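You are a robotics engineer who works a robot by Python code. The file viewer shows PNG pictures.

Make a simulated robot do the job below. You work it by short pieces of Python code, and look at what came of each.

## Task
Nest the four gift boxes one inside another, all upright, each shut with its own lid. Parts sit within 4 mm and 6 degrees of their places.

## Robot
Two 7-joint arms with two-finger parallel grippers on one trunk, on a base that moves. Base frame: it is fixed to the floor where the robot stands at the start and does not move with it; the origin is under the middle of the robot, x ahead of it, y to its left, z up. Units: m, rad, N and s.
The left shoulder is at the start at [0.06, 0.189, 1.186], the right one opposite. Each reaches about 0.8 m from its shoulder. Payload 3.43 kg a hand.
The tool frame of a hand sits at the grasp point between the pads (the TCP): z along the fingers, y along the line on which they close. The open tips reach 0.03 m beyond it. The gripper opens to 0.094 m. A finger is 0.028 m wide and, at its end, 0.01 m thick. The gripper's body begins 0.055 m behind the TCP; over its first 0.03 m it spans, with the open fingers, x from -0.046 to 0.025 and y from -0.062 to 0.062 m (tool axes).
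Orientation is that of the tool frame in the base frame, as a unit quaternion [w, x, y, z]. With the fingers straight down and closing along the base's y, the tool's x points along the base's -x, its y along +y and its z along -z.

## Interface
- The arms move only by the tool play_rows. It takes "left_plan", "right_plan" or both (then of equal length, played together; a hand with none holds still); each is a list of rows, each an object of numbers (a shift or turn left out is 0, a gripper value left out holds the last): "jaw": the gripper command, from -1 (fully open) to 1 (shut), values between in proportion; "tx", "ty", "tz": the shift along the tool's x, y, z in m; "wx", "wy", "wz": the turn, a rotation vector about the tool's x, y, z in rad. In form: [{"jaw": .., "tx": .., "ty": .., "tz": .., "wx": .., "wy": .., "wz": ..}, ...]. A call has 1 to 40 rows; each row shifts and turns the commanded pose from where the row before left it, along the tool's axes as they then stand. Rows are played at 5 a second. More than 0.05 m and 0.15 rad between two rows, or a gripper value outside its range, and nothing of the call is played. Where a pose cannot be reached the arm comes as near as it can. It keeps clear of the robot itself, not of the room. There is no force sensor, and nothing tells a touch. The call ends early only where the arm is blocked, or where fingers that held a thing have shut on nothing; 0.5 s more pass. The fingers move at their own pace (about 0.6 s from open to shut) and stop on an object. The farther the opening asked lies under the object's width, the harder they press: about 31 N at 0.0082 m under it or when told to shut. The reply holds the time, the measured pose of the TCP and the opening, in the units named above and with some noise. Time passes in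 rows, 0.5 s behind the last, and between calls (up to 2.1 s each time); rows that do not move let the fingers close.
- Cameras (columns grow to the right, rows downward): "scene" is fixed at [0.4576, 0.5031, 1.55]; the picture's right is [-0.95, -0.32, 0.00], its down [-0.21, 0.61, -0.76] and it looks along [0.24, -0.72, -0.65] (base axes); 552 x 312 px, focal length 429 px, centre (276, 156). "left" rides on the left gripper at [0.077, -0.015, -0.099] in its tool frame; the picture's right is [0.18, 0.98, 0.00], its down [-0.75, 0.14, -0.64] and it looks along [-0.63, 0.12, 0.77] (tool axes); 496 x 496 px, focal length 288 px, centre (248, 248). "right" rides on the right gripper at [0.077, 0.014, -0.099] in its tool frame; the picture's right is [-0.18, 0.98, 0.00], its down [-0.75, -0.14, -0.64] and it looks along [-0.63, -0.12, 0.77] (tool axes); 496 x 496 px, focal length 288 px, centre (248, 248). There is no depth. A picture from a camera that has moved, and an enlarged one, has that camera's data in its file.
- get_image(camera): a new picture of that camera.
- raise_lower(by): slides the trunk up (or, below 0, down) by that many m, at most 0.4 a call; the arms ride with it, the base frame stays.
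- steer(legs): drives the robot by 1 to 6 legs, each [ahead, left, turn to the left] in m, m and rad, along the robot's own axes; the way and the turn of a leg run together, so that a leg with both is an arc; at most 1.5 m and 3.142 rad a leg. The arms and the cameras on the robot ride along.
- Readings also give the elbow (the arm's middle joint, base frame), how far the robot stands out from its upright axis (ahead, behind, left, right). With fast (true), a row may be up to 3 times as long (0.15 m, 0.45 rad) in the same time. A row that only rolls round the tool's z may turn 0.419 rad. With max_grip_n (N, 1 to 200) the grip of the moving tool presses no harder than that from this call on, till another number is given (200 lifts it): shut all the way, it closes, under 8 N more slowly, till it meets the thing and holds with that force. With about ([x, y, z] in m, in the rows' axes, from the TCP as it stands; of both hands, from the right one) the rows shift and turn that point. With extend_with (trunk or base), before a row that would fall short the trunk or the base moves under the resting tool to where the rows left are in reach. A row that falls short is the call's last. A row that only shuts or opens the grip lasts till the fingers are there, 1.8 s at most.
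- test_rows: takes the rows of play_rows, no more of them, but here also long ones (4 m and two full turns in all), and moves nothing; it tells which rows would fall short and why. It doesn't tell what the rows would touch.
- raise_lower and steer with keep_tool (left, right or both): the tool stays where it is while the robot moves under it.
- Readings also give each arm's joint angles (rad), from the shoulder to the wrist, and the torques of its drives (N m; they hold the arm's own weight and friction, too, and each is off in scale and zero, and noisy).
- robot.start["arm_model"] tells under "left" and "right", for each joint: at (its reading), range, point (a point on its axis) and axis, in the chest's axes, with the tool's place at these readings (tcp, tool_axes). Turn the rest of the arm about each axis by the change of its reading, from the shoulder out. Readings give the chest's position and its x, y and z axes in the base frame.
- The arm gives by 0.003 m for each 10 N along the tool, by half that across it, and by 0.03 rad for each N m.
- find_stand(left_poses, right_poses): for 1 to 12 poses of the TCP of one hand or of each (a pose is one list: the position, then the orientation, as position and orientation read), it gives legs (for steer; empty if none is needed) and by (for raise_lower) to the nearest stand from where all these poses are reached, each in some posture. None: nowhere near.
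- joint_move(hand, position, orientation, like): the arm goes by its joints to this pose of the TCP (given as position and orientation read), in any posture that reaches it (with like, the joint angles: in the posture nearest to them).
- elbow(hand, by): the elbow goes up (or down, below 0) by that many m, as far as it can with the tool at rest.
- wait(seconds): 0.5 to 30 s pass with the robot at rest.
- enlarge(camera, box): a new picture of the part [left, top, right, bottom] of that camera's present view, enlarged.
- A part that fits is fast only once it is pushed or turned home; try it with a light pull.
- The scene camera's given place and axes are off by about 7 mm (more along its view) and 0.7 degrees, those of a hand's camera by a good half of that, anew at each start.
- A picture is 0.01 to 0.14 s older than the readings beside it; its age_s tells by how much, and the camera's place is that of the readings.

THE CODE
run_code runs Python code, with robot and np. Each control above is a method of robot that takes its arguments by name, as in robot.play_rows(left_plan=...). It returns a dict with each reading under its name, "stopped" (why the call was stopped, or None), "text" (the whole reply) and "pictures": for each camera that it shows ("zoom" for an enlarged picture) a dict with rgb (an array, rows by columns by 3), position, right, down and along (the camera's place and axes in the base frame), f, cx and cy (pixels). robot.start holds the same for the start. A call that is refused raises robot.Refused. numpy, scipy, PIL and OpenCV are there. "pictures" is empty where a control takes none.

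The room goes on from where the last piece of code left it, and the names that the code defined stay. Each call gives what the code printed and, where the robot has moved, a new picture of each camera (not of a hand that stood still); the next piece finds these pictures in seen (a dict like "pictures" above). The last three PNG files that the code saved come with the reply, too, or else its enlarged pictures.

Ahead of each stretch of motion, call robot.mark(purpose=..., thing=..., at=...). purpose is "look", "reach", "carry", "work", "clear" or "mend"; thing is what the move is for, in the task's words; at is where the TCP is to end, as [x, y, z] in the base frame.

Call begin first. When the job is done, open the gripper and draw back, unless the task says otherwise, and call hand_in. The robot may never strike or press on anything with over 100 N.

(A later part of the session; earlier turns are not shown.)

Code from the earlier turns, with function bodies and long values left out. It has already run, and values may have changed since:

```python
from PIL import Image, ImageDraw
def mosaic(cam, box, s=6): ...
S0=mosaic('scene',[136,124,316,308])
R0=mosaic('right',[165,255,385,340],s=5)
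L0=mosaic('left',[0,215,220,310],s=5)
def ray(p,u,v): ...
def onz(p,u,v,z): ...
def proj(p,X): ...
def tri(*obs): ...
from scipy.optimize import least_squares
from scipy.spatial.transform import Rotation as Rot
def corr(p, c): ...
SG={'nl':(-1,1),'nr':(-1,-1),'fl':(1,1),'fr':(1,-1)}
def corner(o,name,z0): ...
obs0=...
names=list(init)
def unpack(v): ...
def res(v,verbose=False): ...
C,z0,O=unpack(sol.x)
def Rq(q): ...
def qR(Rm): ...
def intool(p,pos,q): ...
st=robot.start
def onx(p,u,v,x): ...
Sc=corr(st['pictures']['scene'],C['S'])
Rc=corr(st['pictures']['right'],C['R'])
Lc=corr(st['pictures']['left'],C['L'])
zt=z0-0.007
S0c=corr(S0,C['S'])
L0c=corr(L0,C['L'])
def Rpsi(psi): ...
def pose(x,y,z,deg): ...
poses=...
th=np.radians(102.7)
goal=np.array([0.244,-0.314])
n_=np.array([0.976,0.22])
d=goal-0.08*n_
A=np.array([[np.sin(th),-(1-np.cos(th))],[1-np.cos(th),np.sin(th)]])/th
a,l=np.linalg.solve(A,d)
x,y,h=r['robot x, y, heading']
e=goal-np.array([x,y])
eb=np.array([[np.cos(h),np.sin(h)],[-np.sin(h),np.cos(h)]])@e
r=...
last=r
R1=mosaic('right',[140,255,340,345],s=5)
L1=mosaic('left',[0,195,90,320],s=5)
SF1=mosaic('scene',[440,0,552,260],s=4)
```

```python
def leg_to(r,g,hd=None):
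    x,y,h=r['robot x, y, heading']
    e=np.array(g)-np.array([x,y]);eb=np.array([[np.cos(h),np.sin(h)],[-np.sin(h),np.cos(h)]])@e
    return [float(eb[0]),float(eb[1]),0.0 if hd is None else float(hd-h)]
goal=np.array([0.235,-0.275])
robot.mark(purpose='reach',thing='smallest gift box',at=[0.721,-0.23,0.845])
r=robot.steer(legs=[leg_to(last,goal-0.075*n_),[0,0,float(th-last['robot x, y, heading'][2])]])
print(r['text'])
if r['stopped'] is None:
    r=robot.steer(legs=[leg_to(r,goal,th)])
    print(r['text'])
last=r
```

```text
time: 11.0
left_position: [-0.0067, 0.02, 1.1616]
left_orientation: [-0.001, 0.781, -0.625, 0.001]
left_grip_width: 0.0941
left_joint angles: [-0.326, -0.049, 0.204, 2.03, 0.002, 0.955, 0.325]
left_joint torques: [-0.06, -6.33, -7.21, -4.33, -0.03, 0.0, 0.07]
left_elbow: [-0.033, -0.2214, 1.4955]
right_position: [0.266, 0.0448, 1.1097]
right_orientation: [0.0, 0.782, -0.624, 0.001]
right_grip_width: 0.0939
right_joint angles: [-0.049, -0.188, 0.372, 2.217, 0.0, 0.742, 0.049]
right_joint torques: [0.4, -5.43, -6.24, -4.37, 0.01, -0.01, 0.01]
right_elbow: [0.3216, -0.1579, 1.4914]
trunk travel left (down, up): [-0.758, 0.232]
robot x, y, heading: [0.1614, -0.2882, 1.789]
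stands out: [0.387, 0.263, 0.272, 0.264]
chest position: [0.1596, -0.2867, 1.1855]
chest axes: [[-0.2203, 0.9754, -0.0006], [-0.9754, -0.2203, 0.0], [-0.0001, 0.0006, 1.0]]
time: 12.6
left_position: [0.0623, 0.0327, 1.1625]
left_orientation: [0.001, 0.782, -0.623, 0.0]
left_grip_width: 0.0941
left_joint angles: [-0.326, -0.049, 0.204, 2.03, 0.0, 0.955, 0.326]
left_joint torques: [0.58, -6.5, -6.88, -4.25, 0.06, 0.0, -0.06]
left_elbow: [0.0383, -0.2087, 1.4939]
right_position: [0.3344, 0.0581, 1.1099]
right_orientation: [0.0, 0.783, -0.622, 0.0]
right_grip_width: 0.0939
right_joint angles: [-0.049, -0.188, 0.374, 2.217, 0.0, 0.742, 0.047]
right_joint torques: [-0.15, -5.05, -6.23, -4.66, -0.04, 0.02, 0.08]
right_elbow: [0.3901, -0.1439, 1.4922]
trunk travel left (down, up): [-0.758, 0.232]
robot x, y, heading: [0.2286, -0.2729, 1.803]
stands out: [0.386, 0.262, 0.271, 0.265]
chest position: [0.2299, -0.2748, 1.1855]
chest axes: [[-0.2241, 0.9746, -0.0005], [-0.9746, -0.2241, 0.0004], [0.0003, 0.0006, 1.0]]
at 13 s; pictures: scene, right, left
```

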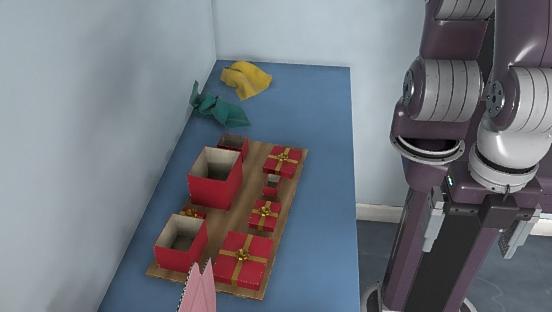

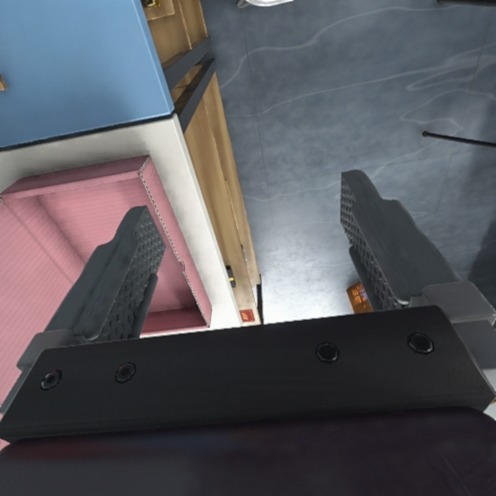

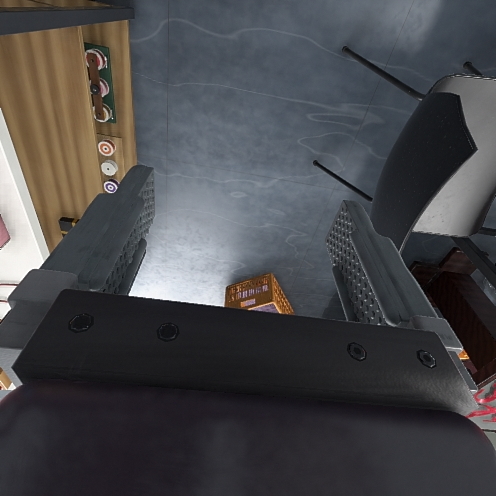

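```python
from scipy.interpolate import CubicSpline, PchipInterpolator
from scipy.spatial.transform import Slerp
CMD={'p':np.array(last['right_position'],float),'R':Rq(last['right_orientation']),'w':0.094}
LOG=[]
def jaw(w): return float(np.clip(1-2*w/0.094,-1,1))
def rounded(pts,rad):
    pts=[np.array(p,float) for p in pts];out=[pts[0]]
    for i in range(1,len(pts)-1):
        a,b,c=pts[i-1],pts[i],pts[i+1]
        la,lc=np.linalg.norm(b-a),np.linalg.norm(c-b)
        rr=rad[i-1] if np.ndim(rad) else rad
        ra=min(rr,la*(1 if i==1 else .5));rc=min(rr,lc*(1 if i==len(pts)-2 else .5))
        p0=b+(a-b)*ra/la;p2=b+(c-b)*rc/lc
        for t in np.linspace(0,1,25): out.append((1-t)**2*p0+2*t*(1-t)*b+t*t*p2)
    out.append(pts[-1]);out=np.array(out)
    s=np.r_[0,np.cumsum(np.linalg.norm(np.diff(out,axis=0),axis=1))]
    return out,s
def sm(t): t=np.clip(t,0,1);return t*t*(3-2*t)
def plan(way,Rg=None,w=None,speed=0.15,rad=0.03,rot=(0,1),jw=(0,1),start=None,nmin=2):
    c=start or CMD
    if Rg is None: Rg=c['R']
    elif np.ndim(Rg)==0: Rg=Rpsi(np.radians(Rg))
    P,s=rounded([c['p']]+list(way),rad)
    rv=Rot.from_matrix(c['R'].T@Rg).as_rotvec()
    n=max(nmin,int(np.ceil(s[-1]/speed*5)))
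    while True:
        rows=[];p,Rm=c['p'],c['R'];ok=True
        for i in range(1,n+1):
            u=sm(i/n)
            q=np.array([np.interp(u*s[-1],s,P[:,k]) for k in range(3)]) if s[-1]>1e-9 else c['p']
            ur=np.clip((u-rot[0])/(rot[1]-rot[0]),0,1)
            if rot!=(0,1): ur=0.5*ur+0.5*sm(ur)
            R2=c['R']@Rot.from_rotvec(rv*ur).as_matrix()
            t=Rm.T@(q-p);wv=Rot.from_matrix(Rm.T@R2).as_rotvec()
            if np.linalg.norm(t)>0.049 or np.linalg.norm(wv)>0.147: ok=False
            row=dict(tx=t[0],ty=t[1],tz=t[2],wx=wv[0],wy=wv[1],wz=wv[2])
            if w is not None: row['jaw']=jaw(c['w']+(w-c['w'])*np.clip((u-jw[0])/(jw[1]-jw[0]),0,1))
            rows.append({k:float(v) for k,v in row.items()});p,Rm=q,R2
        if ok: break
        n+=1
    return rows,{'p':p,'R':Rm,'w':c['w'] if w is None else w}
def play(rows,end,**kw):
    global last
    r=robot.play_rows(right_plan=rows,**kw);last=r
    mp=np.array(r['right_position']);mR=Rq(r['right_orientation'])
    CMD.update(end)
    if r['stopped']:
        print('STOPPED',r['text'])
    LOG.append((dict(CMD),r))
    print('t',r['time'],'cmd',CMD['p'],'meas-cmd mm',(mp-CMD['p'])*1000,'rot deg',np.degrees(Rot.from_matrix(mR@CMD['R'].T).as_rotvec()),'grip',r['right_grip_width'])
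    print('  q',r['right_joint angles'],'tau',r['right_joint torques'],'chest',r['chest position'])
    return r
def go(way,Rg=None,w=None,kw={},**k):
    rows,end=plan(way,Rg,w,**k);return play(rows,end,**kw)
def longrows(ps,start=None):
    c=start or CMD;p,Rm=c['p'],c['R'];rows=[]
    for x,y,z,d in ps:
        q=np.array([x,y,z]);R2=Rpsi(np.radians(d));t=Rm.T@(q-p);wv=Rot.from_matrix(Rm.T@R2).as_rotvec()
        rows.append({k:float(v) for k,v in dict(tx=t[0],ty=t[1],tz=t[2],wx=wv[0],wy=wv[1],wz=wv[2]).items()});p,Rm=q,R2
    return rows
seq=[(.56,.05,1.08,100),(.721,-.23,.95,95),(.721,-.23,.845,95),(.721,-.23,.92,95),(.866,-.322,.92,5),(.866,-.322,.845,5),(.866,-.322,.95,5),(.862,-.07,.95,90),(.862,-.07,.85,90),(.862,-.07,.96,90),(.866,-.322,.96,95),(.866,-.322,.86,95),(.866,-.322,.98,95),(.831,.021,.98,5),(.831,.021,.87,5),(.831,.021,1.01,5),(.844,-.175,1.01,5),(.726,-.328,.85,0),(.704,0,.85,5)]
print(robot.test_rows(right_plan=longrows(seq))['text'])
rows,end=plan([(.58,.07,1.08),(.721,-.15,1.02),(.721,-.23,.945)],95,0.0,speed=.2,rad=.15,jw=(.3,.7))
print(len(rows),robot.test_rows(right_plan=rows)['text'])
```

```text
every row is in reach
18 every row is in reach
at 13 s; pictures: scene
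```

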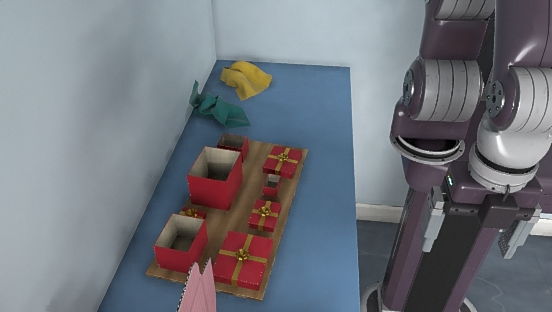

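```python
robot.mark(purpose='reach',thing='smallest gift box',at=[0.721,-0.23,0.845])
r=go([(.58,.07,1.08),(.721,-.15,1.03),(.721,-.23,.96)],95,None,speed=.2,rad=.15)
VIEWS={}
def snap(name,box=[0,0,496,350],s=3,sbox=None):
    m=mosaic('right',box,s=s);m['cmd']=dict(CMD);m['r']=last;VIEWS[name]=m
    Image.fromarray(m['rgb']).save(name+'.png')
    if sbox:
        m2=mosaic('scene',sbox);m2['cmd']=dict(CMD);m2['r']=last;VIEWS['s'+name]=m2
        Image.fromarray(m2['rgb']).save('s'+name+'.png')
    return m
m=snap('v1',sbox=[190,60,340,210])
print({a:b for a,b in intool(m,CMD['p'],qR(CMD['R'])).items() if a in('position','right','down','along')})
print({a:b for a,b in intool(m,np.array(last['right_position']),last['right_orientation']).items() if a in('position','right','down','along')})
```

```text
t 17.2 cmd [ 0.721 -0.23   0.96 ] meas-cmd mm [-0.6 -0.4 -1.9] rot deg [-0.0703 -0.2464  0.1058] grip 0.0939
  q [1.97, 0.412, 0.431, 1.979, -0.003, 0.314, -1.829] tau [0.14, -11.27, -7.32, -2.61, 0.0, -0.06, 0.05] chest [0.2309, -0.275, 1.1866]
{'position': array([ 0.0771,  0.0146, -0.0998]), 'right': array([-0.1829,  0.9831,  0.0035]), 'down': array([-0.756 , -0.1383, -0.6397]), 'along': array([-0.6285, -0.1196,  0.7686])}
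{'position': array([ 0.0769,  0.0137, -0.1016]), 'right': array([-0.1847,  0.9828, -0.0009]), 'down': array([-0.7547, -0.1424, -0.6403]), 'along': array([-0.6295, -0.1176,  0.7681])}
at 17 s; pictures: scene, right, v1.png, sv1.png
```

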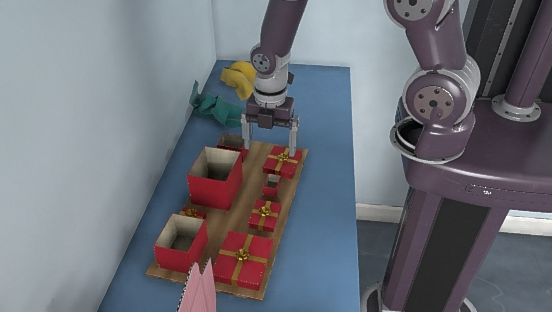

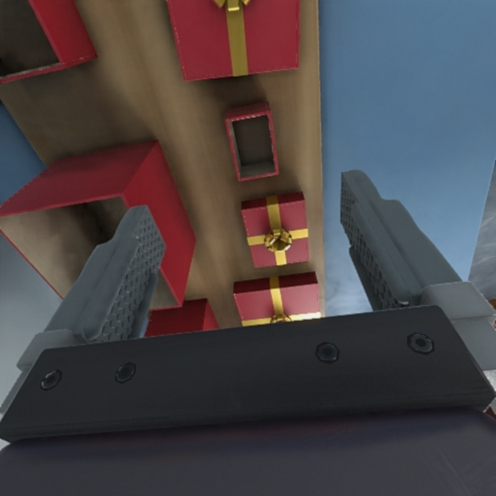

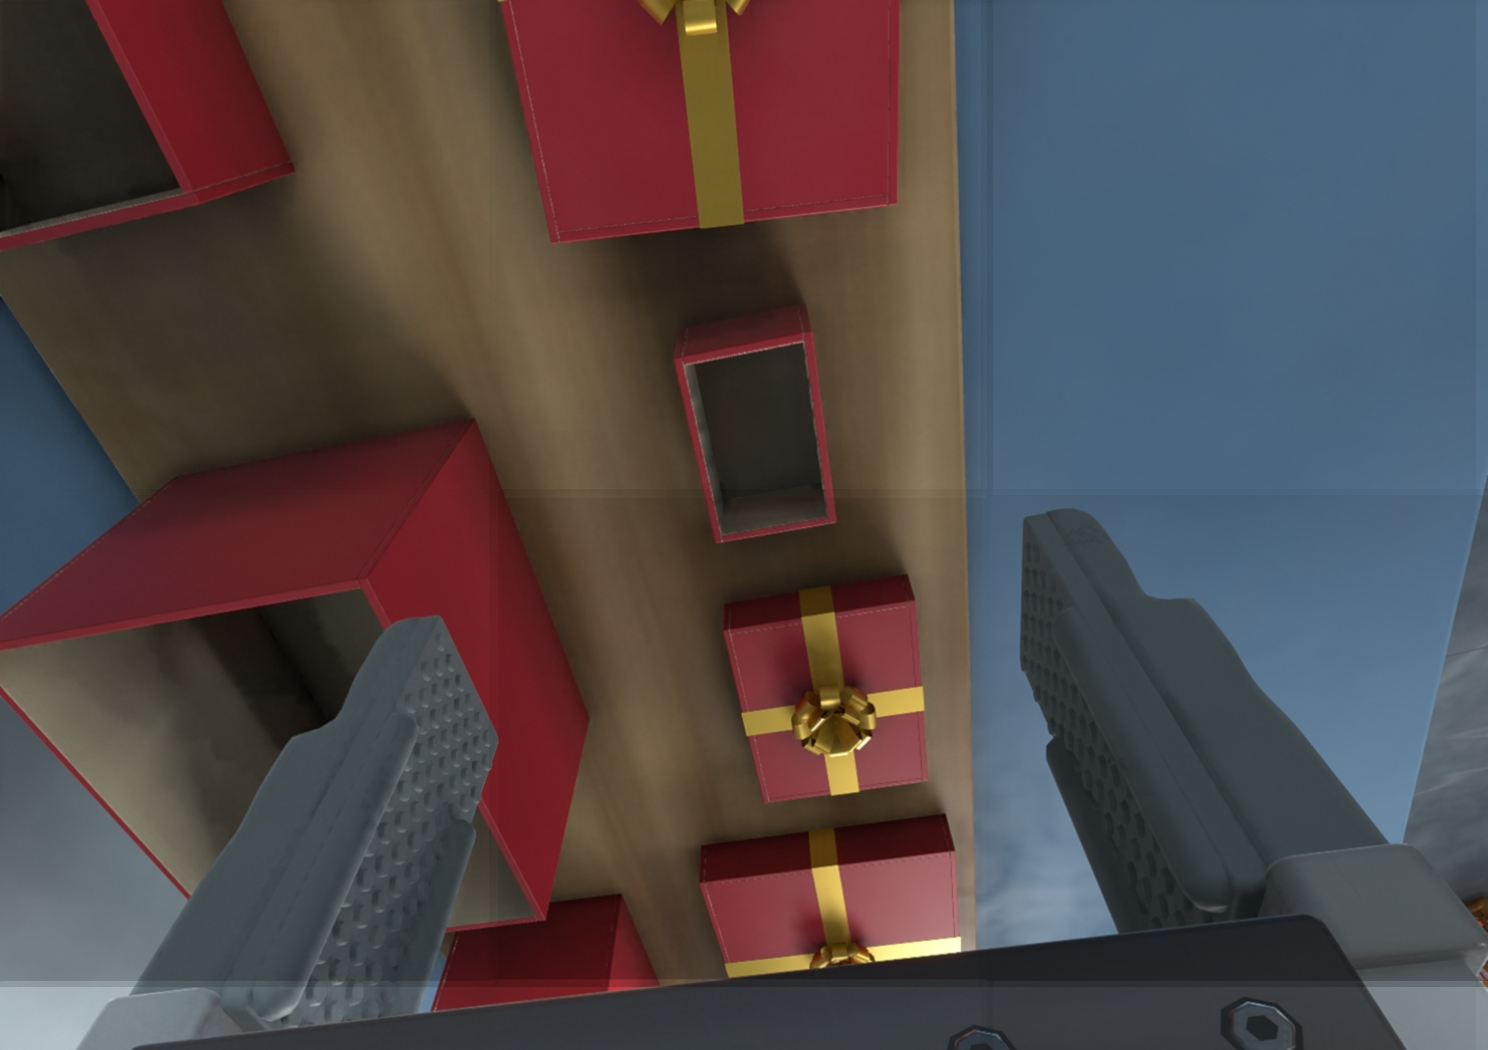

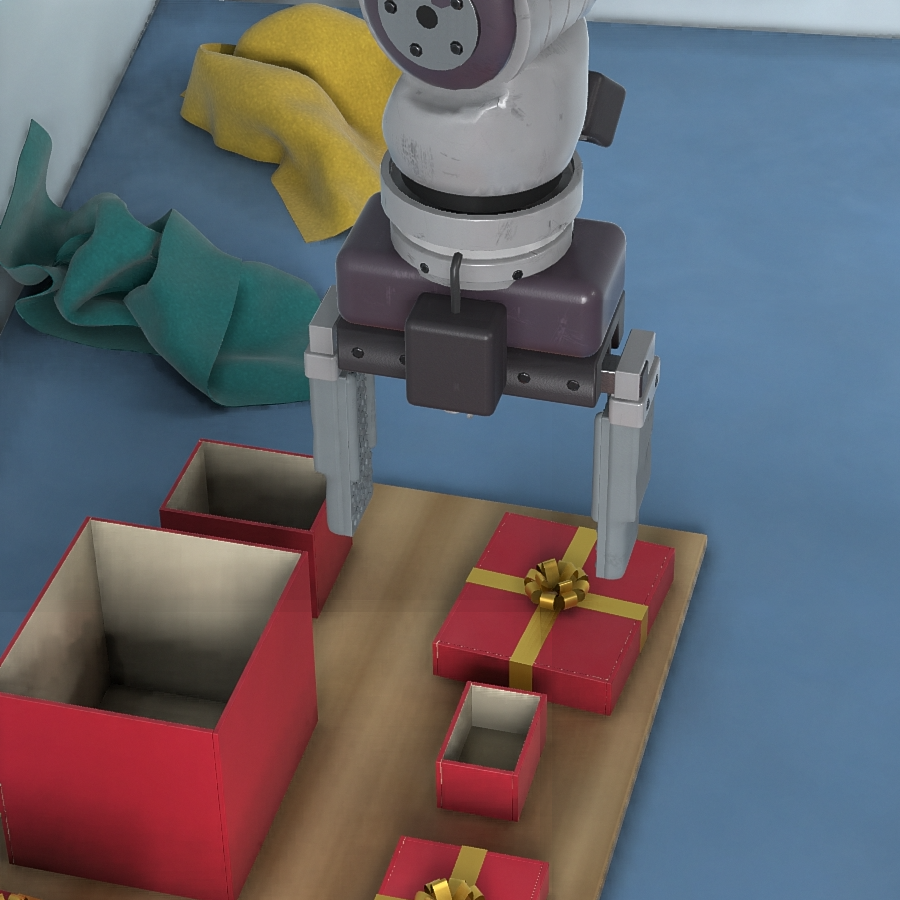

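```python
# general bundle fit. Object axes: x short side, y long side.
CAMS={'S':C['S'].copy(),'R':C['R'].copy(),'L':C['L'].copy()}
VW={'S0':(S0,'S'),'R0':(R0,'R'),'L0':(L0,'L'),'R1':(R1,'R'),'L1':(L1,'L'),'v1':(VIEWS['v1'],'R')}
VC={}
DIM={n:np.array(O[n][3:6]) for n in names}
DIM['l1']=np.array([.0565,.040,.014])
INST={n:dict(obj=n,v=np.array([O[n][0],O[n][1],O[n][2]]),dz=0.) for n in names}
INST['l1']=dict(obj='l1',v=np.array([.862,-.07,0.]),dz=0.)
G={'z0':np.array([z0]),'wall':np.array([.002])}
OBS=[]
def add(view,inst,**pts):
    for cn,uv in pts.items(): OBS.append((view,inst,cn,np.array(uv,float)))
for n in names:
    for k,d in obs0[n].items(): add(k+'0',n,**d)
add('S0','l1',tfr=(289,497),tnr=(420,533),bnr=(422,560));add('L0','l1',bnr=(676,400),bnl=(761,409))
add('R1','b1',bnr=(103,164),bnl=(228,170),tnr=(89,212),tnl=(218,218),tfr=(98,267),tfl=(223,272))
add('R1','l2',bnr=(311,138),bnl=(502,148),tfr=(309,265),tfl=(494,274))
add('R1','l4',bnr=(589,138),bnl=(875,152),tnl=(883,190),tfr=(567,331))
add('R1','b4',bnr=(155,311),bnl=(401,321));add('R1','bd',bnl=(921,135),tnl=(919,123))
add('L1','l2',bnl=(201,126),tfl=(177,260));add('L1','l4',bnr=(299,142),tnr=(272,174));add('L1','b4',bnl=(99,301))
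add('v1','b1',tfr=(675,357),tnr=(813,334),tnl=(836,522),tfl=(717,543),bfr=(684,327),bnr=(805,305),ifr=(684,364),inr=(805,342))
add('v1','l3',tfl=(551,243),tnl=(897,204))
add('v1','b2',bnl=(294,172),tnl=(198,204),inl=(181,187))
add('v1','b4',bnr=(475,418),bfr=(176,478),tnr=(367,579),tnl=(545,920),bnl=(590,719),inr=(361,588))
add('v1','l2',bfr=(724,604),bnr=(907,574),tnr=(916,600),tnl=(928,781),tfl=(764,803),tfr=(724,631))
add('v1','l4',bfr=(701,846),bnr=(946,814),tnr=(956,849),tfr=(700,882))
add('v1','b3',bnr=(621,895))
def lpt(obj,cn):
    if not isinstance(cn,str): return np.array(cn)
    dx,dy,h=DIM[obj];sx,sy=SG[cn[1:]];t=G['wall'][0] if cn[0]=='i' else 0
    return np.array([sx*(dx/2-t),sy*(dy/2-t),0 if cn[0]=='b' else h])
def ipose(inst):
    I=INST[inst];v=I['v']
    if len(v)==3: return np.array([v[0],v[1],G['z0'][0]+I['dz']]),Rot.from_rotvec([0,0,v[2]]).as_matrix()
    return np.array([v[0],v[1],v[3]]),Rot.from_rotvec([v[4],v[5],0]).as_matrix()@Rot.from_rotvec([0,0,v[2]]).as_matrix()
def wpt(inst,cn):
    p,Rm=ipose(inst);return p+Rm@lpt(INST[inst]['obj'],cn)
def cam(view):
    p,k=VW[view];q=corr(p,CAMS[k])
    if k!='S': q=corr(q,VC.setdefault(view,np.zeros(6)))
    return q
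EOBS=[]  # (view,inst,cornerA,cornerB,points,sigma)
PRI=[]   # extra residual functions
def resid(verbose=False,views=None,insts=None):
    Q={v:cam(v) for v in VW if views is None or v in views};r=[]
    IP={i:ipose(i) for i in INST if insts is None or i in insts}
    W=lambda i,cn: IP[i][0]+IP[i][1]@lpt(INST[i]['obj'],cn)
    for view,inst,cn,uv in OBS:
        if view not in Q or inst not in IP: continue
        e=proj(Q[view],W(inst,cn))-uv
        if verbose and np.linalg.norm(e)>verbose: print(view,inst,cn,e)
        r+=list(e/1.3)
    for view,inst,a,b,pts,sg in EOBS:
        if view not in Q or inst not in IP: continue
        A_,B_=proj(Q[view],W(inst,a)),proj(Q[view],W(inst,b));d=(B_-A_)/np.linalg.norm(B_-A_)
        e=(pts-A_)@np.array([-d[1],d[0]])
        if verbose and np.abs(e).max()>verbose: print('edge',view,inst,a,b,e)
        r+=list(e/sg)
    r+=list(CAMS['S']/np.array([.005,.005,.009,.009,.009,.009]))
    for k in 'RL': r+=list(CAMS[k]/np.array([.003,.003,.005,.005,.005,.005]))
    for v in VC: r+=list(VC[v]/np.array([.0007]*3+[.002]*3))
    for f_ in PRI: r+=list(f_())
    return np.array(r)
def solve(arrs=None,verbose=3,views=None,insts=None):
    for v in VW: cam(v)
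    if arrs is None: arrs=list(CAMS.values())+list(VC.values())+list(DIM.values())+[I['v'] for I in INST.values()]+list(G.values())
    def put(x):
        i=0
        for a in arrs: a[:]=x[i:i+len(a)];i+=len(a)
    def f(x): put(x);return resid(False,views,insts)
    s=least_squares(f,np.concatenate(arrs),loss='soft_l1',f_scale=2,x_scale=0.001,max_nfev=40)
    put(s.x);resid(verbose,views,insts)
    try: sd=np.sqrt(np.diag(np.linalg.inv(s.jac.T@s.jac)))
    except Exception: sd=None
    return s.cost,sd
def report():
    print({k:v for k,v in CAMS.items()},G)
    for n in DIM: print(n,DIM[n]*1000)
    for n,I in INST.items(): print(n,I['v'],round(np.degrees(I['v'][2]),2))
c,sd=solve();print(c,sd[:18]);report();print(VC)
```

```text
S0 b4 bnr [-0.3006 -3.4354]
S0 l2 tnl [-2.2433  2.6099]
R0 l4 tnr [1.7765 2.9503]
L0 l4 tnl [-5.3242 -2.3396]
v1 b1 bfr [-2.6312  2.1437]
v1 b2 inl [0.5808 4.3668]
76.40022281137453 [0.0023 0.0027 0.0039 0.002  0.0027 0.0024 0.0017 0.0022 0.0026 0.0019 0.0027 0.0027 0.0017 0.0022 0.0028 0.0028 0.0029 0.0028]
{'S': array([ 0.0001, -0.0012,  0.0097,  0.016 , -0.0041, -0.0075]), 'R': array([ 0.0009, -0.0018,  0.0009,  0.0016,  0.0047,  0.0034]), 'L': array([-0.0009,  0.0012, -0.0034, -0.0016,  0.0001,  0.003 ])} {'z0': array([0.8111]), 'wall': array([0.0021])}
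b4 [ 92.6771 109.2215  91.5698]
b3 [72.5438 89.0941 69.1272]
b2 [69.4906 52.4283 47.6072]
b1 [33.3067 49.4772 25.5426]
l3 [79.3822 94.8879 18.0522]
l2 [59.3407 75.4154 15.9937]
l4 [ 99.0818 115.4981  19.5864]
bd [244.4631 476.5909  -6.9534]
l1 [55.5016 39.3204 14.5649]
b4 [ 0.8368 -0.1729  0.0869] 4.98
b3 [0.8246 0.0212 0.084 ] 4.81
b2 [ 0.8576 -0.3163  0.076 ] 4.35
b1 [ 0.7154 -0.2257  0.0827] 4.74
l3 [ 0.72   -0.3221 -0.0019] -0.11
l2 [ 0.6989 -0.1299  0.0893] 5.12
l4 [0.6994 0.0002 0.0877] 5.03
bd [ 0.775  -0.1576  0.0874] 5.01
l1 [ 0.8545 -0.0683 -0.0097] -0.55
{'R0': array([ 0.0004,  0.    , -0.0003, -0.0001,  0.0018,  0.0001]), 'L0': array([-0.0002,  0.0001, -0.    ,  0.    , -0.    ,  0.0007]), 'R1': array([-0.0003,  0.0001,  0.    , -0.    , -0.001 , -0.    ]), 'L1': array([ 0.0002, -0.    , -0.    , -0.0003,  0.    , -0.0002]), 'v1': array([ 0.    , -0.0002,  0.0003,  0.0004, -0.    ,  0.0005])}
at 17 s; pictures: none, as the robot has not moved
```

```python
robot.mark(purpose='reach',thing='smallest gift box',at=[0.7154,-0.2257,0.850])
r=go([(.7154,-.2257,.880)],94.7,0.002,speed=.07,jw=(0,.8))
m=snap('v2',sbox=[215,110,325,210])
```

```text
t 18.9 cmd [ 0.7154 -0.2257  0.88  ] meas-cmd mm [-1.2 -1.   1.1] rot deg [-0.0133  0.3239 -0.2419] grip 0.0024
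  q [1.958, 0.618, 0.527, 1.871, -0.01, 0.131, -1.799] tau [-0.09, -11.8, -7.16, -2.04, -0.1, -0.06, 0.07] chest [0.231, -0.275, 1.1866]
at 19 s; pictures: scene, right, v2.png, sv2.png
```

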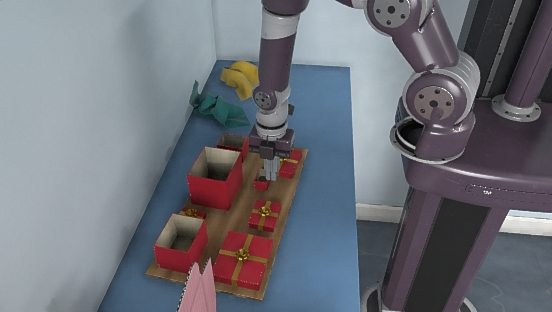

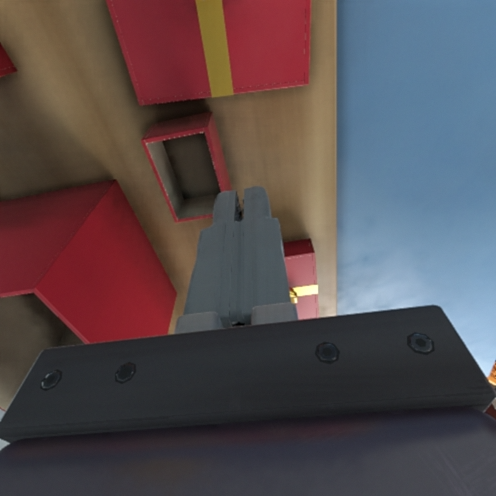

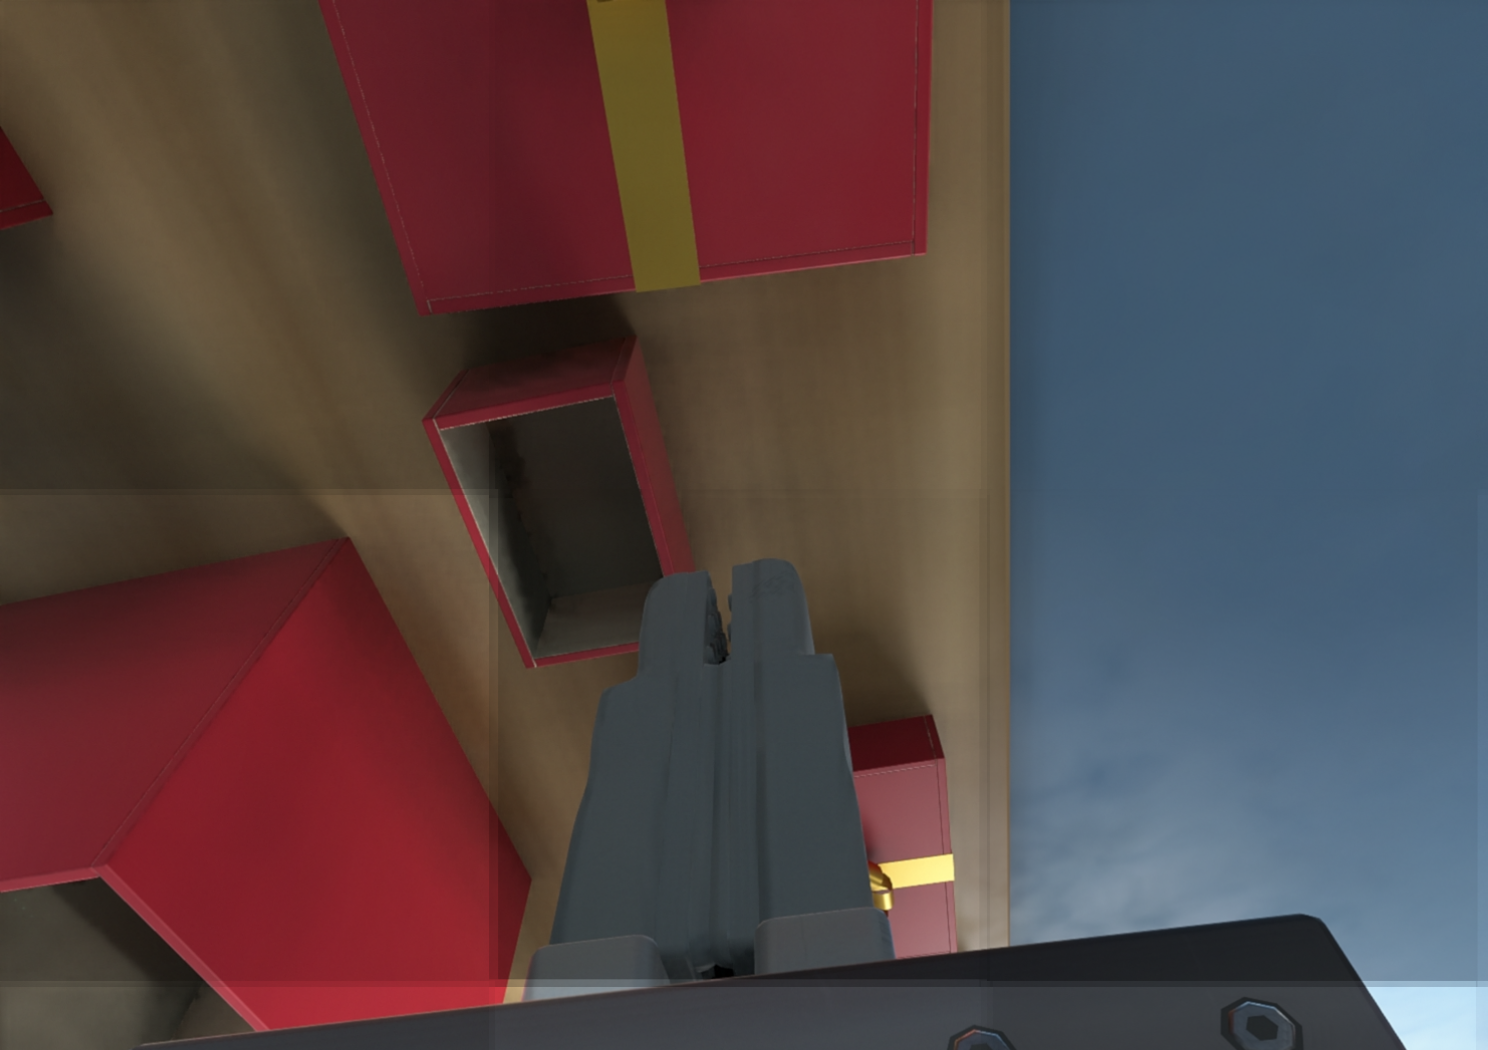

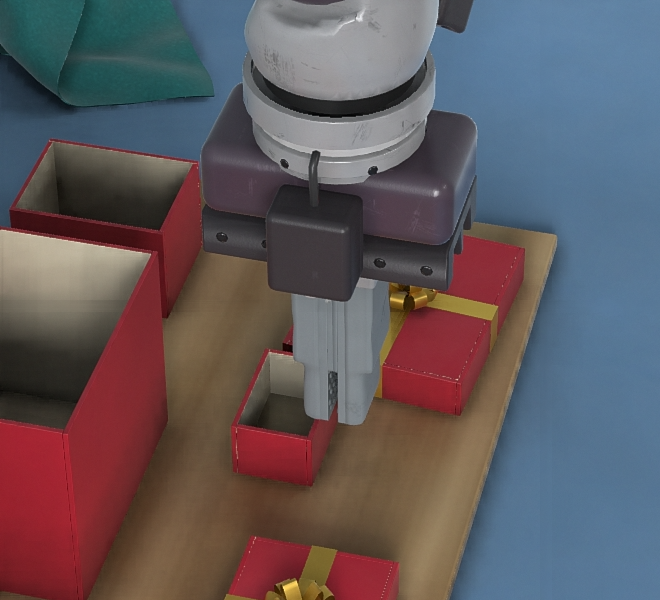

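```python
VW['v2']=(VIEWS['v2'],'R');VW['sv2']=(VIEWS['sv2'],'S');VW['sv1']=(VIEWS['sv1'],'S')
INST['b1a']=dict(obj='b1',v=INST['b1']['v']+np.array([.02,-.01,0]),dz=0.)
add('v2','b1a',tfr=(423,421),tnr=(624,382),tfl=(528,668),bfr=(461,369),bnr=(636,335),ifr=(438,431),inr=(613,395),ifl=(535,655))
add('v2','l3',tfl=(420,316),tnl=(927,252))
add('v2','b2',bnl=(53,214))
add('v2','b4',bnr=(349,537),tnr=(107,865),inr=(99,877),bnl=(532,879))
add('v2','l2',bnr=(932,714),tnr=(944,758))
add('sv2','b1a',tfl=(232,423),bfl=(233,471),bnl=(312,486),tnl=(312,439),tfr=(267,349))
# gripper points in the tool frame: rail bolts and finger corners
GP={'bolt':np.array([.02,.047,.028,-.066]),'tip':np.array([.013,.0,.027]),'step':np.array([.014,.013,-.002])}
CT=np.array([0.0774,0.0143,-0.0994]);CR=np.stack([[-0.1832,0.9831,0],[-0.7543,-0.1405,-0.6413],[-0.6305,-0.1175,0.7673]],1)
def toolpose(view):
    p,k=VW[view];q=corr(p,VC.setdefault(view,np.zeros(6)))
    Rc_=np.stack([q['right'],q['down'],q['along']],1);Rt=Rc_@CR.T
    return q['position']-Rt@CT,Rt
GOBS=[]
def gpt(kind,sx,sy,w):
    if kind=='bo': a=GP['bolt'];return np.array([sx*a[0],sy*a[1],a[3]])
    if kind=='bi': a=GP['bolt'];return np.array([sx*a[0],sy*a[2],a[3]])
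    a=GP[kind];return np.array([sx*a[0],sy*(w/2+a[1]),a[2]])
for k,sx,sy,uv in [('tip',1,1,(1024,518)),('tip',1,-1,(440,617)),('tip',-1,1,(1021,665)),('tip',-1,-1,(497,740)),('step',1,1,(1195,600)),('step',1,-1,(291,739)),
                   ('bo',1,1,(1262,1031)),('bi',1,1,(982,1058)),('bi',1,-1,(377,1118)),('bo',1,-1,(154,1140))]: GOBS.append(('v1','v1',k,sx,sy,.094,uv))
for k,sx,sy,uv in [('tip',1,1,(733,565)),('tip',1,-1,(708,571)),('step',1,1,(833,654)),('step',1,-1,(604,689))]: GOBS.append(('v2','v2',k,sx,sy,.0024,uv))
for k,sx,sy,uv in [('bo',-1,-1,(358,352.5)),('bi',-1,1,(524,377.5)),('bo',-1,1,(573,385))]: GOBS.append(('sv1','v1',k,sx,sy,.094,uv))
for k,sx,sy,uv in [('bo',-1,-1,(222,236.5)),('bi',-1,1,(380,263)),('bo',-1,1,(427,270.5))]: GOBS.append(('sv2','v2',k,sx,sy,.0024,uv))
def gres(verbose=False):
    r=[];Q={};T={}
    for view,tv,k,sx,sy,w,uv in GOBS:
        if view not in Q: Q[view]=cam(view)
        if tv not in T: T[tv]=toolpose(tv)
        p,Rt=T[tv];e=proj(Q[view],p+Rt@gpt(k,sx,sy,w))-np.array(uv)
        if verbose: print(view,k,sx,sy,e)
        r+=list(e/(1.3 if k[0]=='b' else 2.5))
    return r
PRI[:]=[gres]
for v in VW: cam(v)
ALL=lambda: list(CAMS.values())+list(VC.values())+list(DIM.values())+[I['v'] for I in INST.values()]+list(G.values())+list(GP.values())
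c,sd=solve(ALL());print(c,sd[:12]);report();print(VC,GP);gres(True)
print(toolpose('v1')[0],toolpose('v2')[0])
```

```text
S0 b4 bnr [-0.3712 -3.5297]
S0 l2 tnl [-2.3433  2.6225]
R0 l4 tnr [1.6421 3.2014]
L0 l4 tnl [-5.5145 -2.3716]
v1 b1 bfr [-2.6063  2.0513]
v1 b2 inl [0.8509 5.6403]
95.57794221673191 [0.0017 0.0026 0.0026 0.0017 0.0017 0.0015 0.0002 0.0018 0.0022 0.0015 0.0013 0.0012]
{'S': array([ 0.    , -0.0019,  0.0082,  0.0161, -0.004 , -0.01  ]), 'R': array([ 0.0008, -0.0031, -0.0002, -0.    ,  0.0034,  0.0017]), 'L': array([-0.0016,  0.0008, -0.0051, -0.001 ,  0.001 ,  0.002 ])} {'z0': array([0.8106]), 'wall': array([0.0021])}
b4 [ 93.0108 109.5972  91.6143]
b3 [72.6757 89.3645 69.2666]
b2 [69.6982 52.784  47.7591]
b1 [33.4063 49.4617 25.7814]
l3 [79.6246 95.3208 18.1787]
l2 [59.4233 75.6318 16.0859]
l4 [ 99.3459 115.8363  19.639 ]
bd [244.9631 478.397   -7.0001]
l1 [55.6134 39.3858 14.5172]
b4 [ 0.8375 -0.1739  0.0891] 5.1
b3 [0.8248 0.0207 0.0864] 4.95
b2 [ 0.8585 -0.3176  0.0791] 4.53
b1 [ 0.7158 -0.2272  0.0839] 4.8
l3 [ 0.7206 -0.3239  0.0026] 0.15
l2 [ 0.6991 -0.1311  0.0915] 5.24
l4 [ 0.6994 -0.0006  0.0899] 5.15
bd [ 0.7754 -0.1589  0.0895] 5.13
l1 [ 0.8549 -0.0689 -0.0069] -0.4
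b1a [ 0.7438 -0.2392  0.0805] 4.61
{'R0': array([ 0.0002,  0.0001, -0.0003, -0.0002,  0.0009,  0.0008]), 'L0': array([-0.0003,  0.0001, -0.0001, -0.0001, -0.0001,  0.0005]), 'R1': array([-0.0005,  0.    , -0.    ,  0.0005, -0.0012,  0.0005]), 'L1': array([ 0.0002, -0.0001,  0.    , -0.0001,  0.0003, -0.0001]), 'v1': array([-0.    , -0.0005,  0.0004,  0.0006,  0.0006,  0.    ]), 'v2': array([ 0.0001,  0.0006,  0.0003, -0.0004, -0.0013,  0.0005])} {'bolt': array([ 0.0246,  0.0393,  0.0216, -0.0669]), 'tip': array([0.0138, 0.0009, 0.0272]), 'step': array([ 0.0145,  0.0145, -0.0027])}
v1 tip 1 1 [ 0.7486 -0.4097]
v1 tip 1 -1 [-0.2335 -0.7887]
v1 tip -1 1 [ 0.1838 -1.6948]
v1 tip -1 -1 [2.5272 1.4563]
v1 step 1 1 [ 0.0406 -1.3162]
v1 step 1 -1 [ 0.5865 -0.557 ]
v1 bo 1 1 [ 0.1432 -0.6878]
v1 bi 1 1 [-0.1959  0.1319]
v1 bi 1 -1 [-0.287   0.1788]
v1 bo 1 -1 [0.3328 0.247 ]
v2 tip 1 1 [0.6068 1.6881]
v2 tip 1 -1 [0.0078 0.0039]
v2 step 1 1 [-0.6079  0.7951]
v2 step 1 -1 [-0.9313  1.2707]
sv1 bo -1 -1 [-0.5702  0.0571]
sv1 bi -1 1 [-0.3116 -0.0469]
sv1 bo -1 1 [-0.0411 -0.1691]
sv2 bo -1 -1 [0.2493 0.1102]
sv2 bi -1 1 [ 0.148  -0.6133]
sv2 bo -1 1 [-0.0469 -0.4724]
[ 0.721  -0.2302  0.9596] [ 0.7156 -0.2257  0.8803]
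at 19 s; pictures: none, as the robot has not moved
```

```python
robot.mark(purpose='reach',thing='smallest gift box',at=[0.7438,-0.2392,0.852])
r=go([(.7438,-.2392,.878),(.7438,-.2392,.852)],94.6,None,speed=.04,rad=.008)
m=snap('v3',box=[120,90,360,330],s=4,sbox=[205,110,315,210])
```

```text
t 20.6 cmd [ 0.7438 -0.2392  0.852 ] meas-cmd mm [ 0.5 -1.6 -1.1] rot deg [-0.0972  0.4016 -0.1419] grip 0.0024
  q [1.984, 0.754, 0.499, 1.723, -0.009, 0.169, -1.829] tau [0.39, -13.75, -7.3, -1.85, 0.03, -0.1, 0.0] chest [0.2312, -0.275, 1.1866]
at 21 s; pictures: scene, right, v3.png, sv3.png
```

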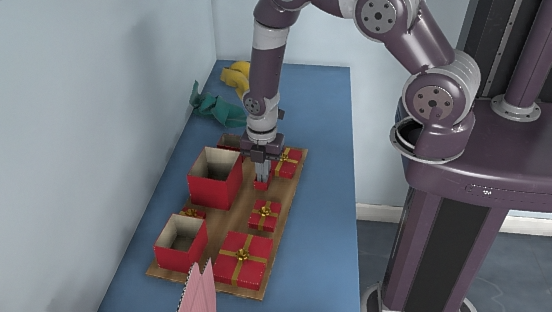

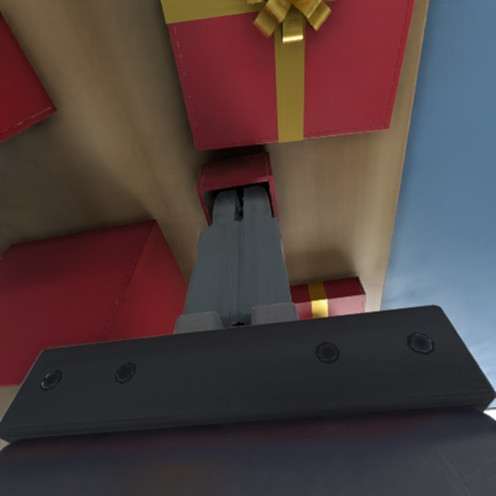

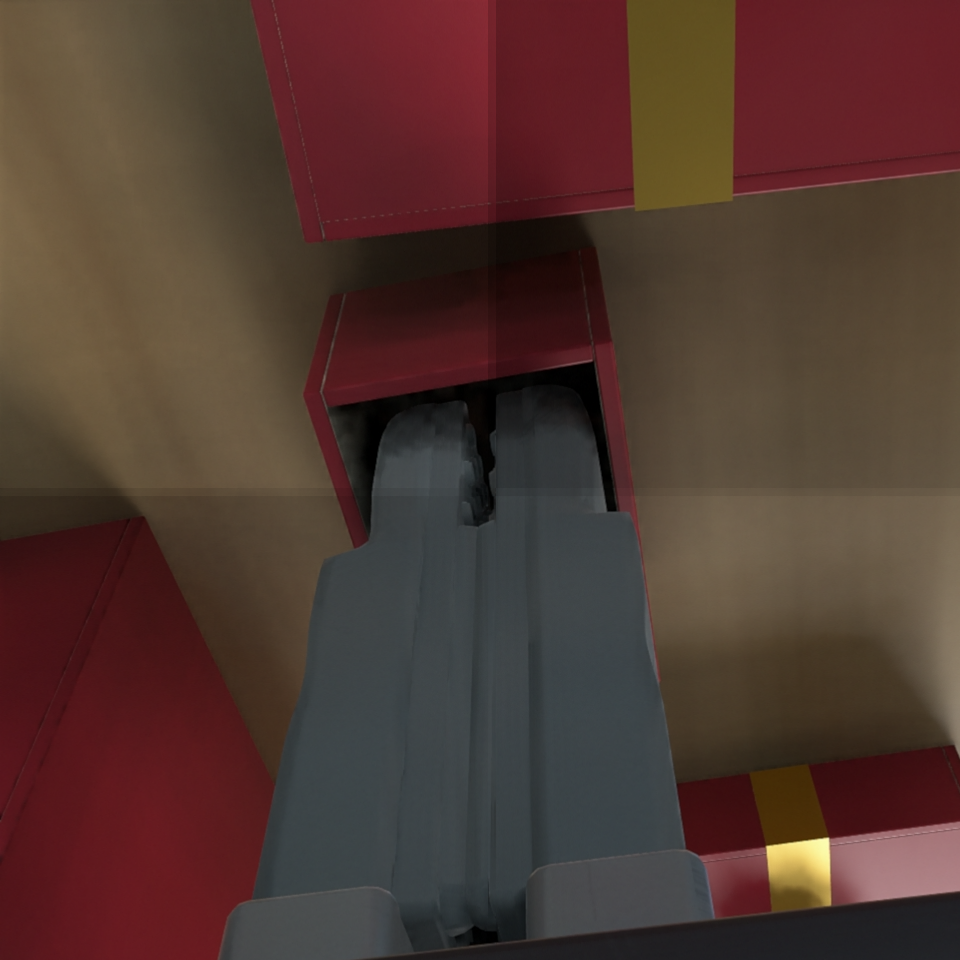

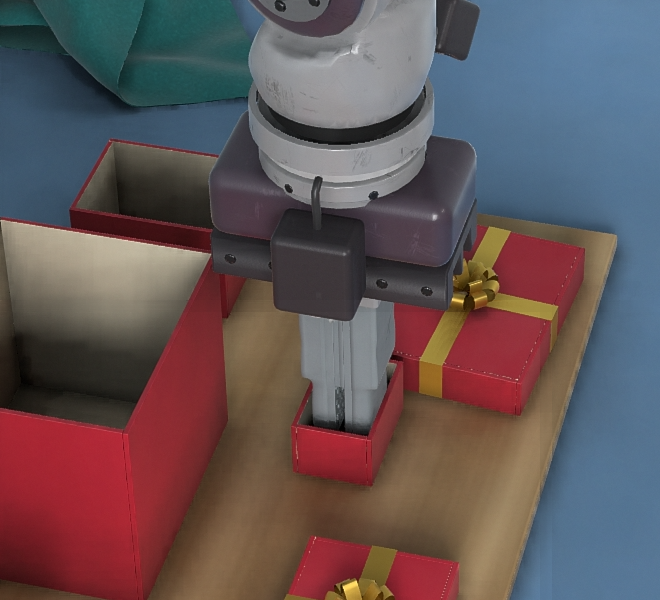

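```python
VW['v3']=(VIEWS['v3'],'R');VW['sv3']=(VIEWS['sv3'],'S')
add('v3','b1a',tfr=(304,394),tnr=(612,341),bfr=(330,294),bnr=(595,246),ifr=(326,407),inr=(594,360))
add('v3','l3',tfl=(304,243));add('v3','b4',bnr=(145,516));add('v3','l2',bnr=(954,744))
for k,sx,sy,uv in [('bo',-1,-1,(230,258.5)),('bi',-1,1,(382,284)),('bo',-1,1,(427,291))]: GOBS.append(('sv3','v3',k,sx,sy,.0024,uv))
def grip(w,n=2,hold=1,**kw):
    rows=[{'jaw':jaw(CMD['w']+(w-CMD['w'])*(i+1)/n)} for i in range(n)]+[{'jaw':jaw(w)}]*hold
    return play(rows,{'w':w},**kw)
r=grip(0.0145,n=1,hold=0)
m=snap('v4',box=[120,90,360,330],s=4)
```

```text
t 25.8 cmd [ 0.7438 -0.2392  0.852 ] meas-cmd mm [ 0.6 -1.3 -1. ] rot deg [ 0.1684 -0.1554 -0.1419] grip 0.0103
  q [1.986, 0.75, 0.503, 1.726, 0.017, 0.159, -1.857] tau [0.22, -13.37, -7.3, -2.0, 0.0, -0.04, 0.03] chest [0.2312, -0.2751, 1.1866]
at 26 s; pictures: scene, right, v4.png
```

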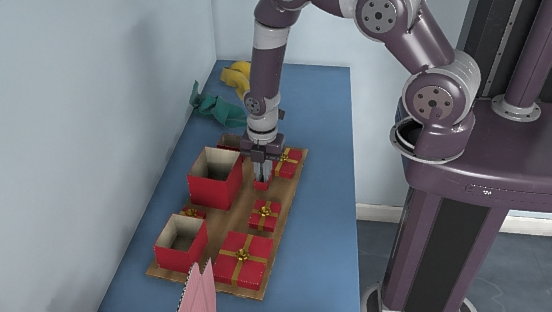

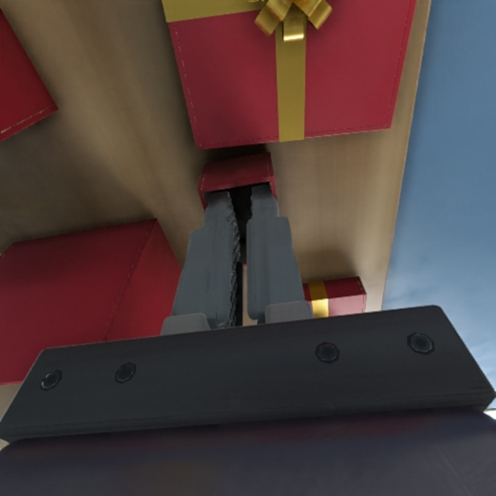

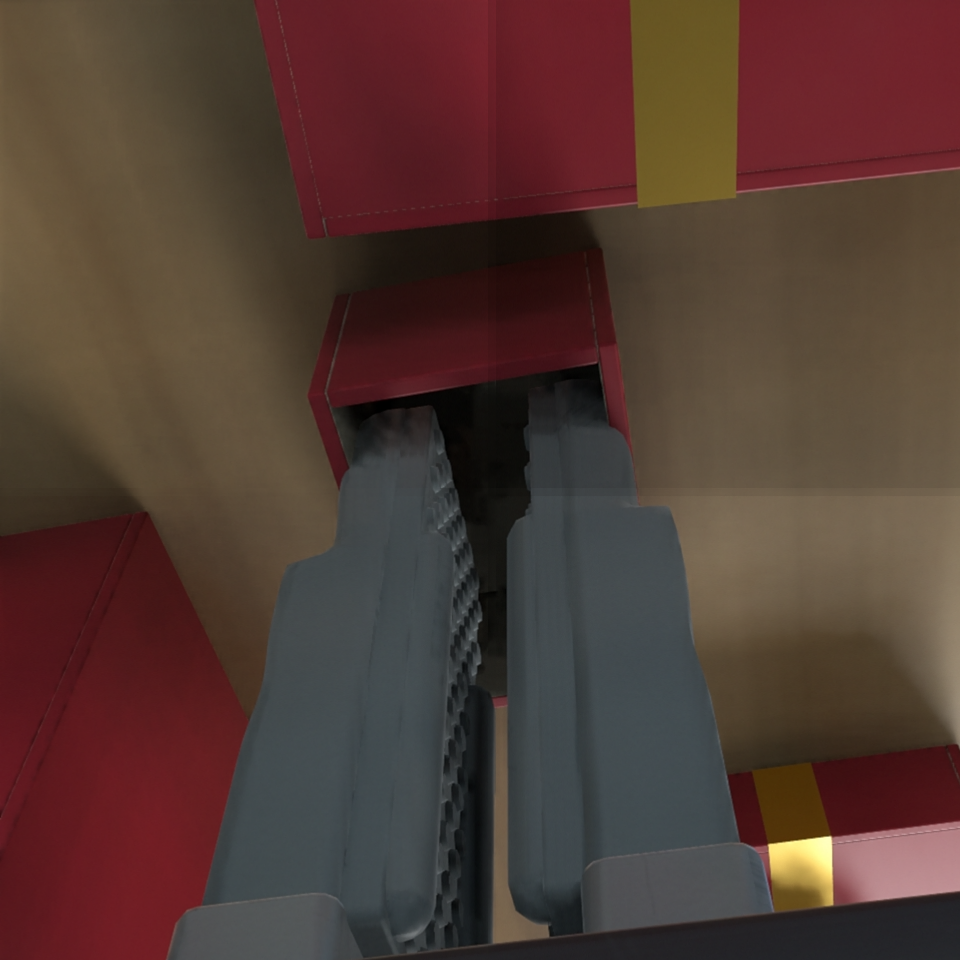

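```python
robot.mark(purpose='carry',thing='smallest gift box',at=[0.8585,-0.3176,0.854])
r=go([(.7438,-.2392,.872)],None,None,speed=.04)
m=snap('v5',box=[120,90,360,330],s=4)
```

```text
t 26.8 cmd [ 0.7438 -0.2392  0.872 ] meas-cmd mm [-0.6 -0.7  0.7] rot deg [ 0.1684 -0.1554 -0.1419] grip 0.0103
  q [1.988, 0.691, 0.49, 1.765, 0.014, 0.194, -1.855] tau [0.34, -12.93, -7.33, -2.17, 0.06, 0.04, -0.01] chest [0.2312, -0.275, 1.1866]
at 27 s; pictures: scene, right, v5.png
```

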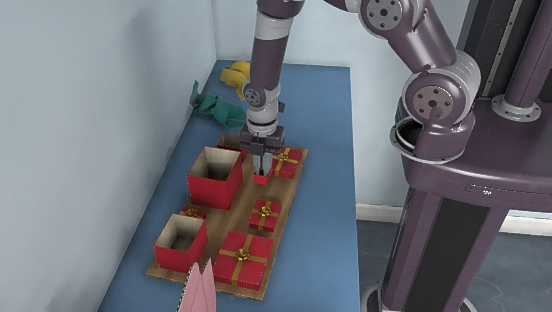

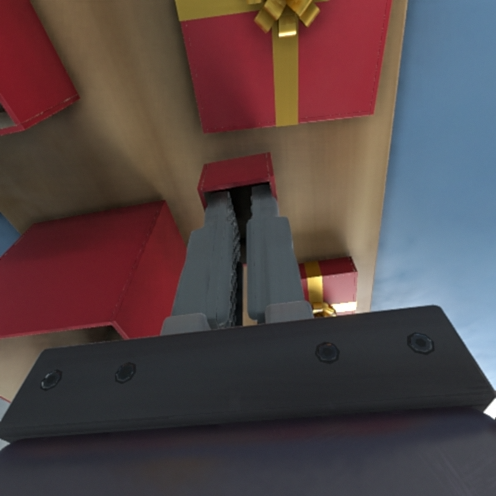

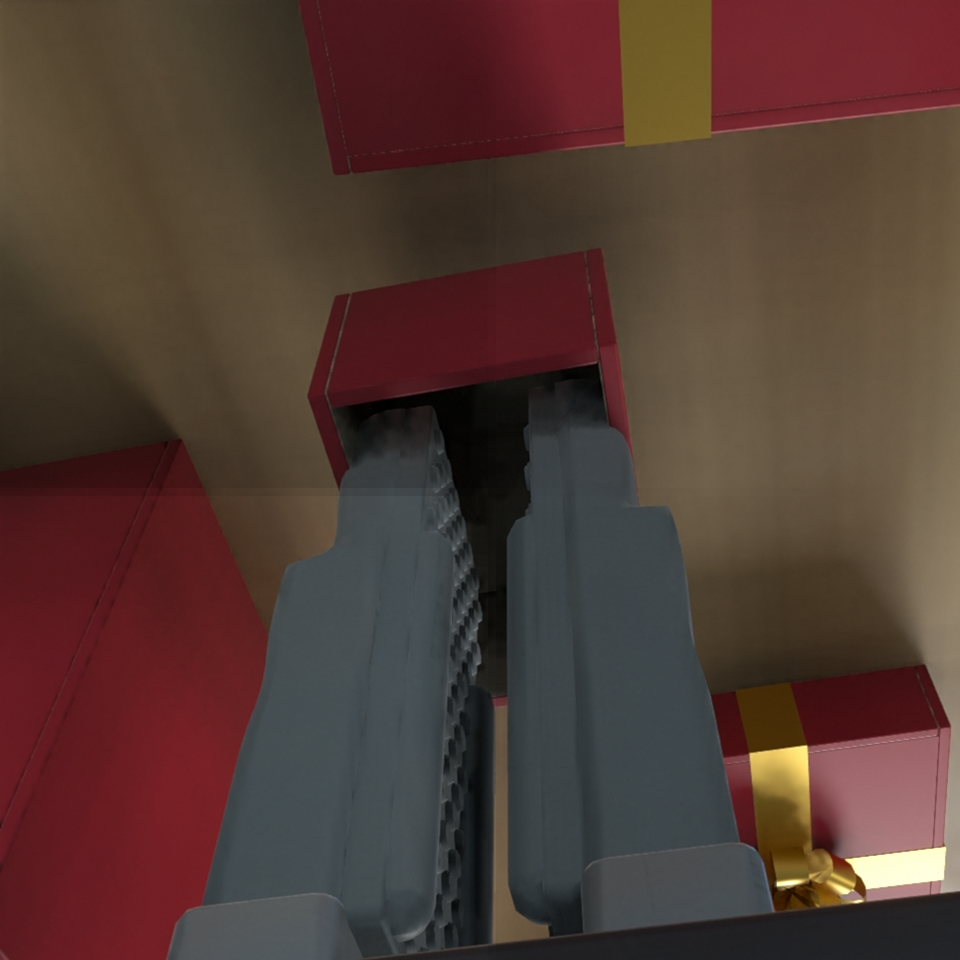

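```python
VW['v4']=(VIEWS['v4'],'R');VW['v5']=(VIEWS['v5'],'R')
add('v4','l3',tfl=(307,239));add('v4','b4',bnr=(148,511));add('v4','l2',bnr=(957,743))
add('v5','l3',tfl=(334,176));add('v5','b4',bnr=(181,438));add('v5','l2',bnr=(925,664),tnr=(951,727))
INST['b1g']=dict(obj='b1',v=INST['b1a']['v'].copy(),dz=0.)
add('v4','b1g',tfr=(309,395),tnr=(616,343),bfr=(335,295),bnr=(601,248),ifr=(331,408),inr=(598,362))
rows,end=plan([(.748,-.262,.922),(.79,-.31,.925),(.8585,-.3176,.915)],4.5,None,speed=.08,rad=.04,rot=(.15,1))
print(len(rows),robot.test_rows(right_plan=rows)['text'])
r=play(rows,end)
m=snap('v6',sbox=[170,80,290,190])
```

```text
24 every row is in reach
t 31.9 cmd [ 0.8585 -0.3176  0.915 ] meas-cmd mm [ 0.3 -2.   0.9] rot deg [0.101  0.348  0.3148] grip 0.0103
  q [2.103, 0.916, 0.244, 1.314, 0.0, 0.67, -0.391] tau [0.18, -16.64, -9.39, -4.16, 0.02, -0.03, 0.03] chest [0.2314, -0.2754, 1.1866]
at 32 s; pictures: scene, right, v6.png, sv6.png
```

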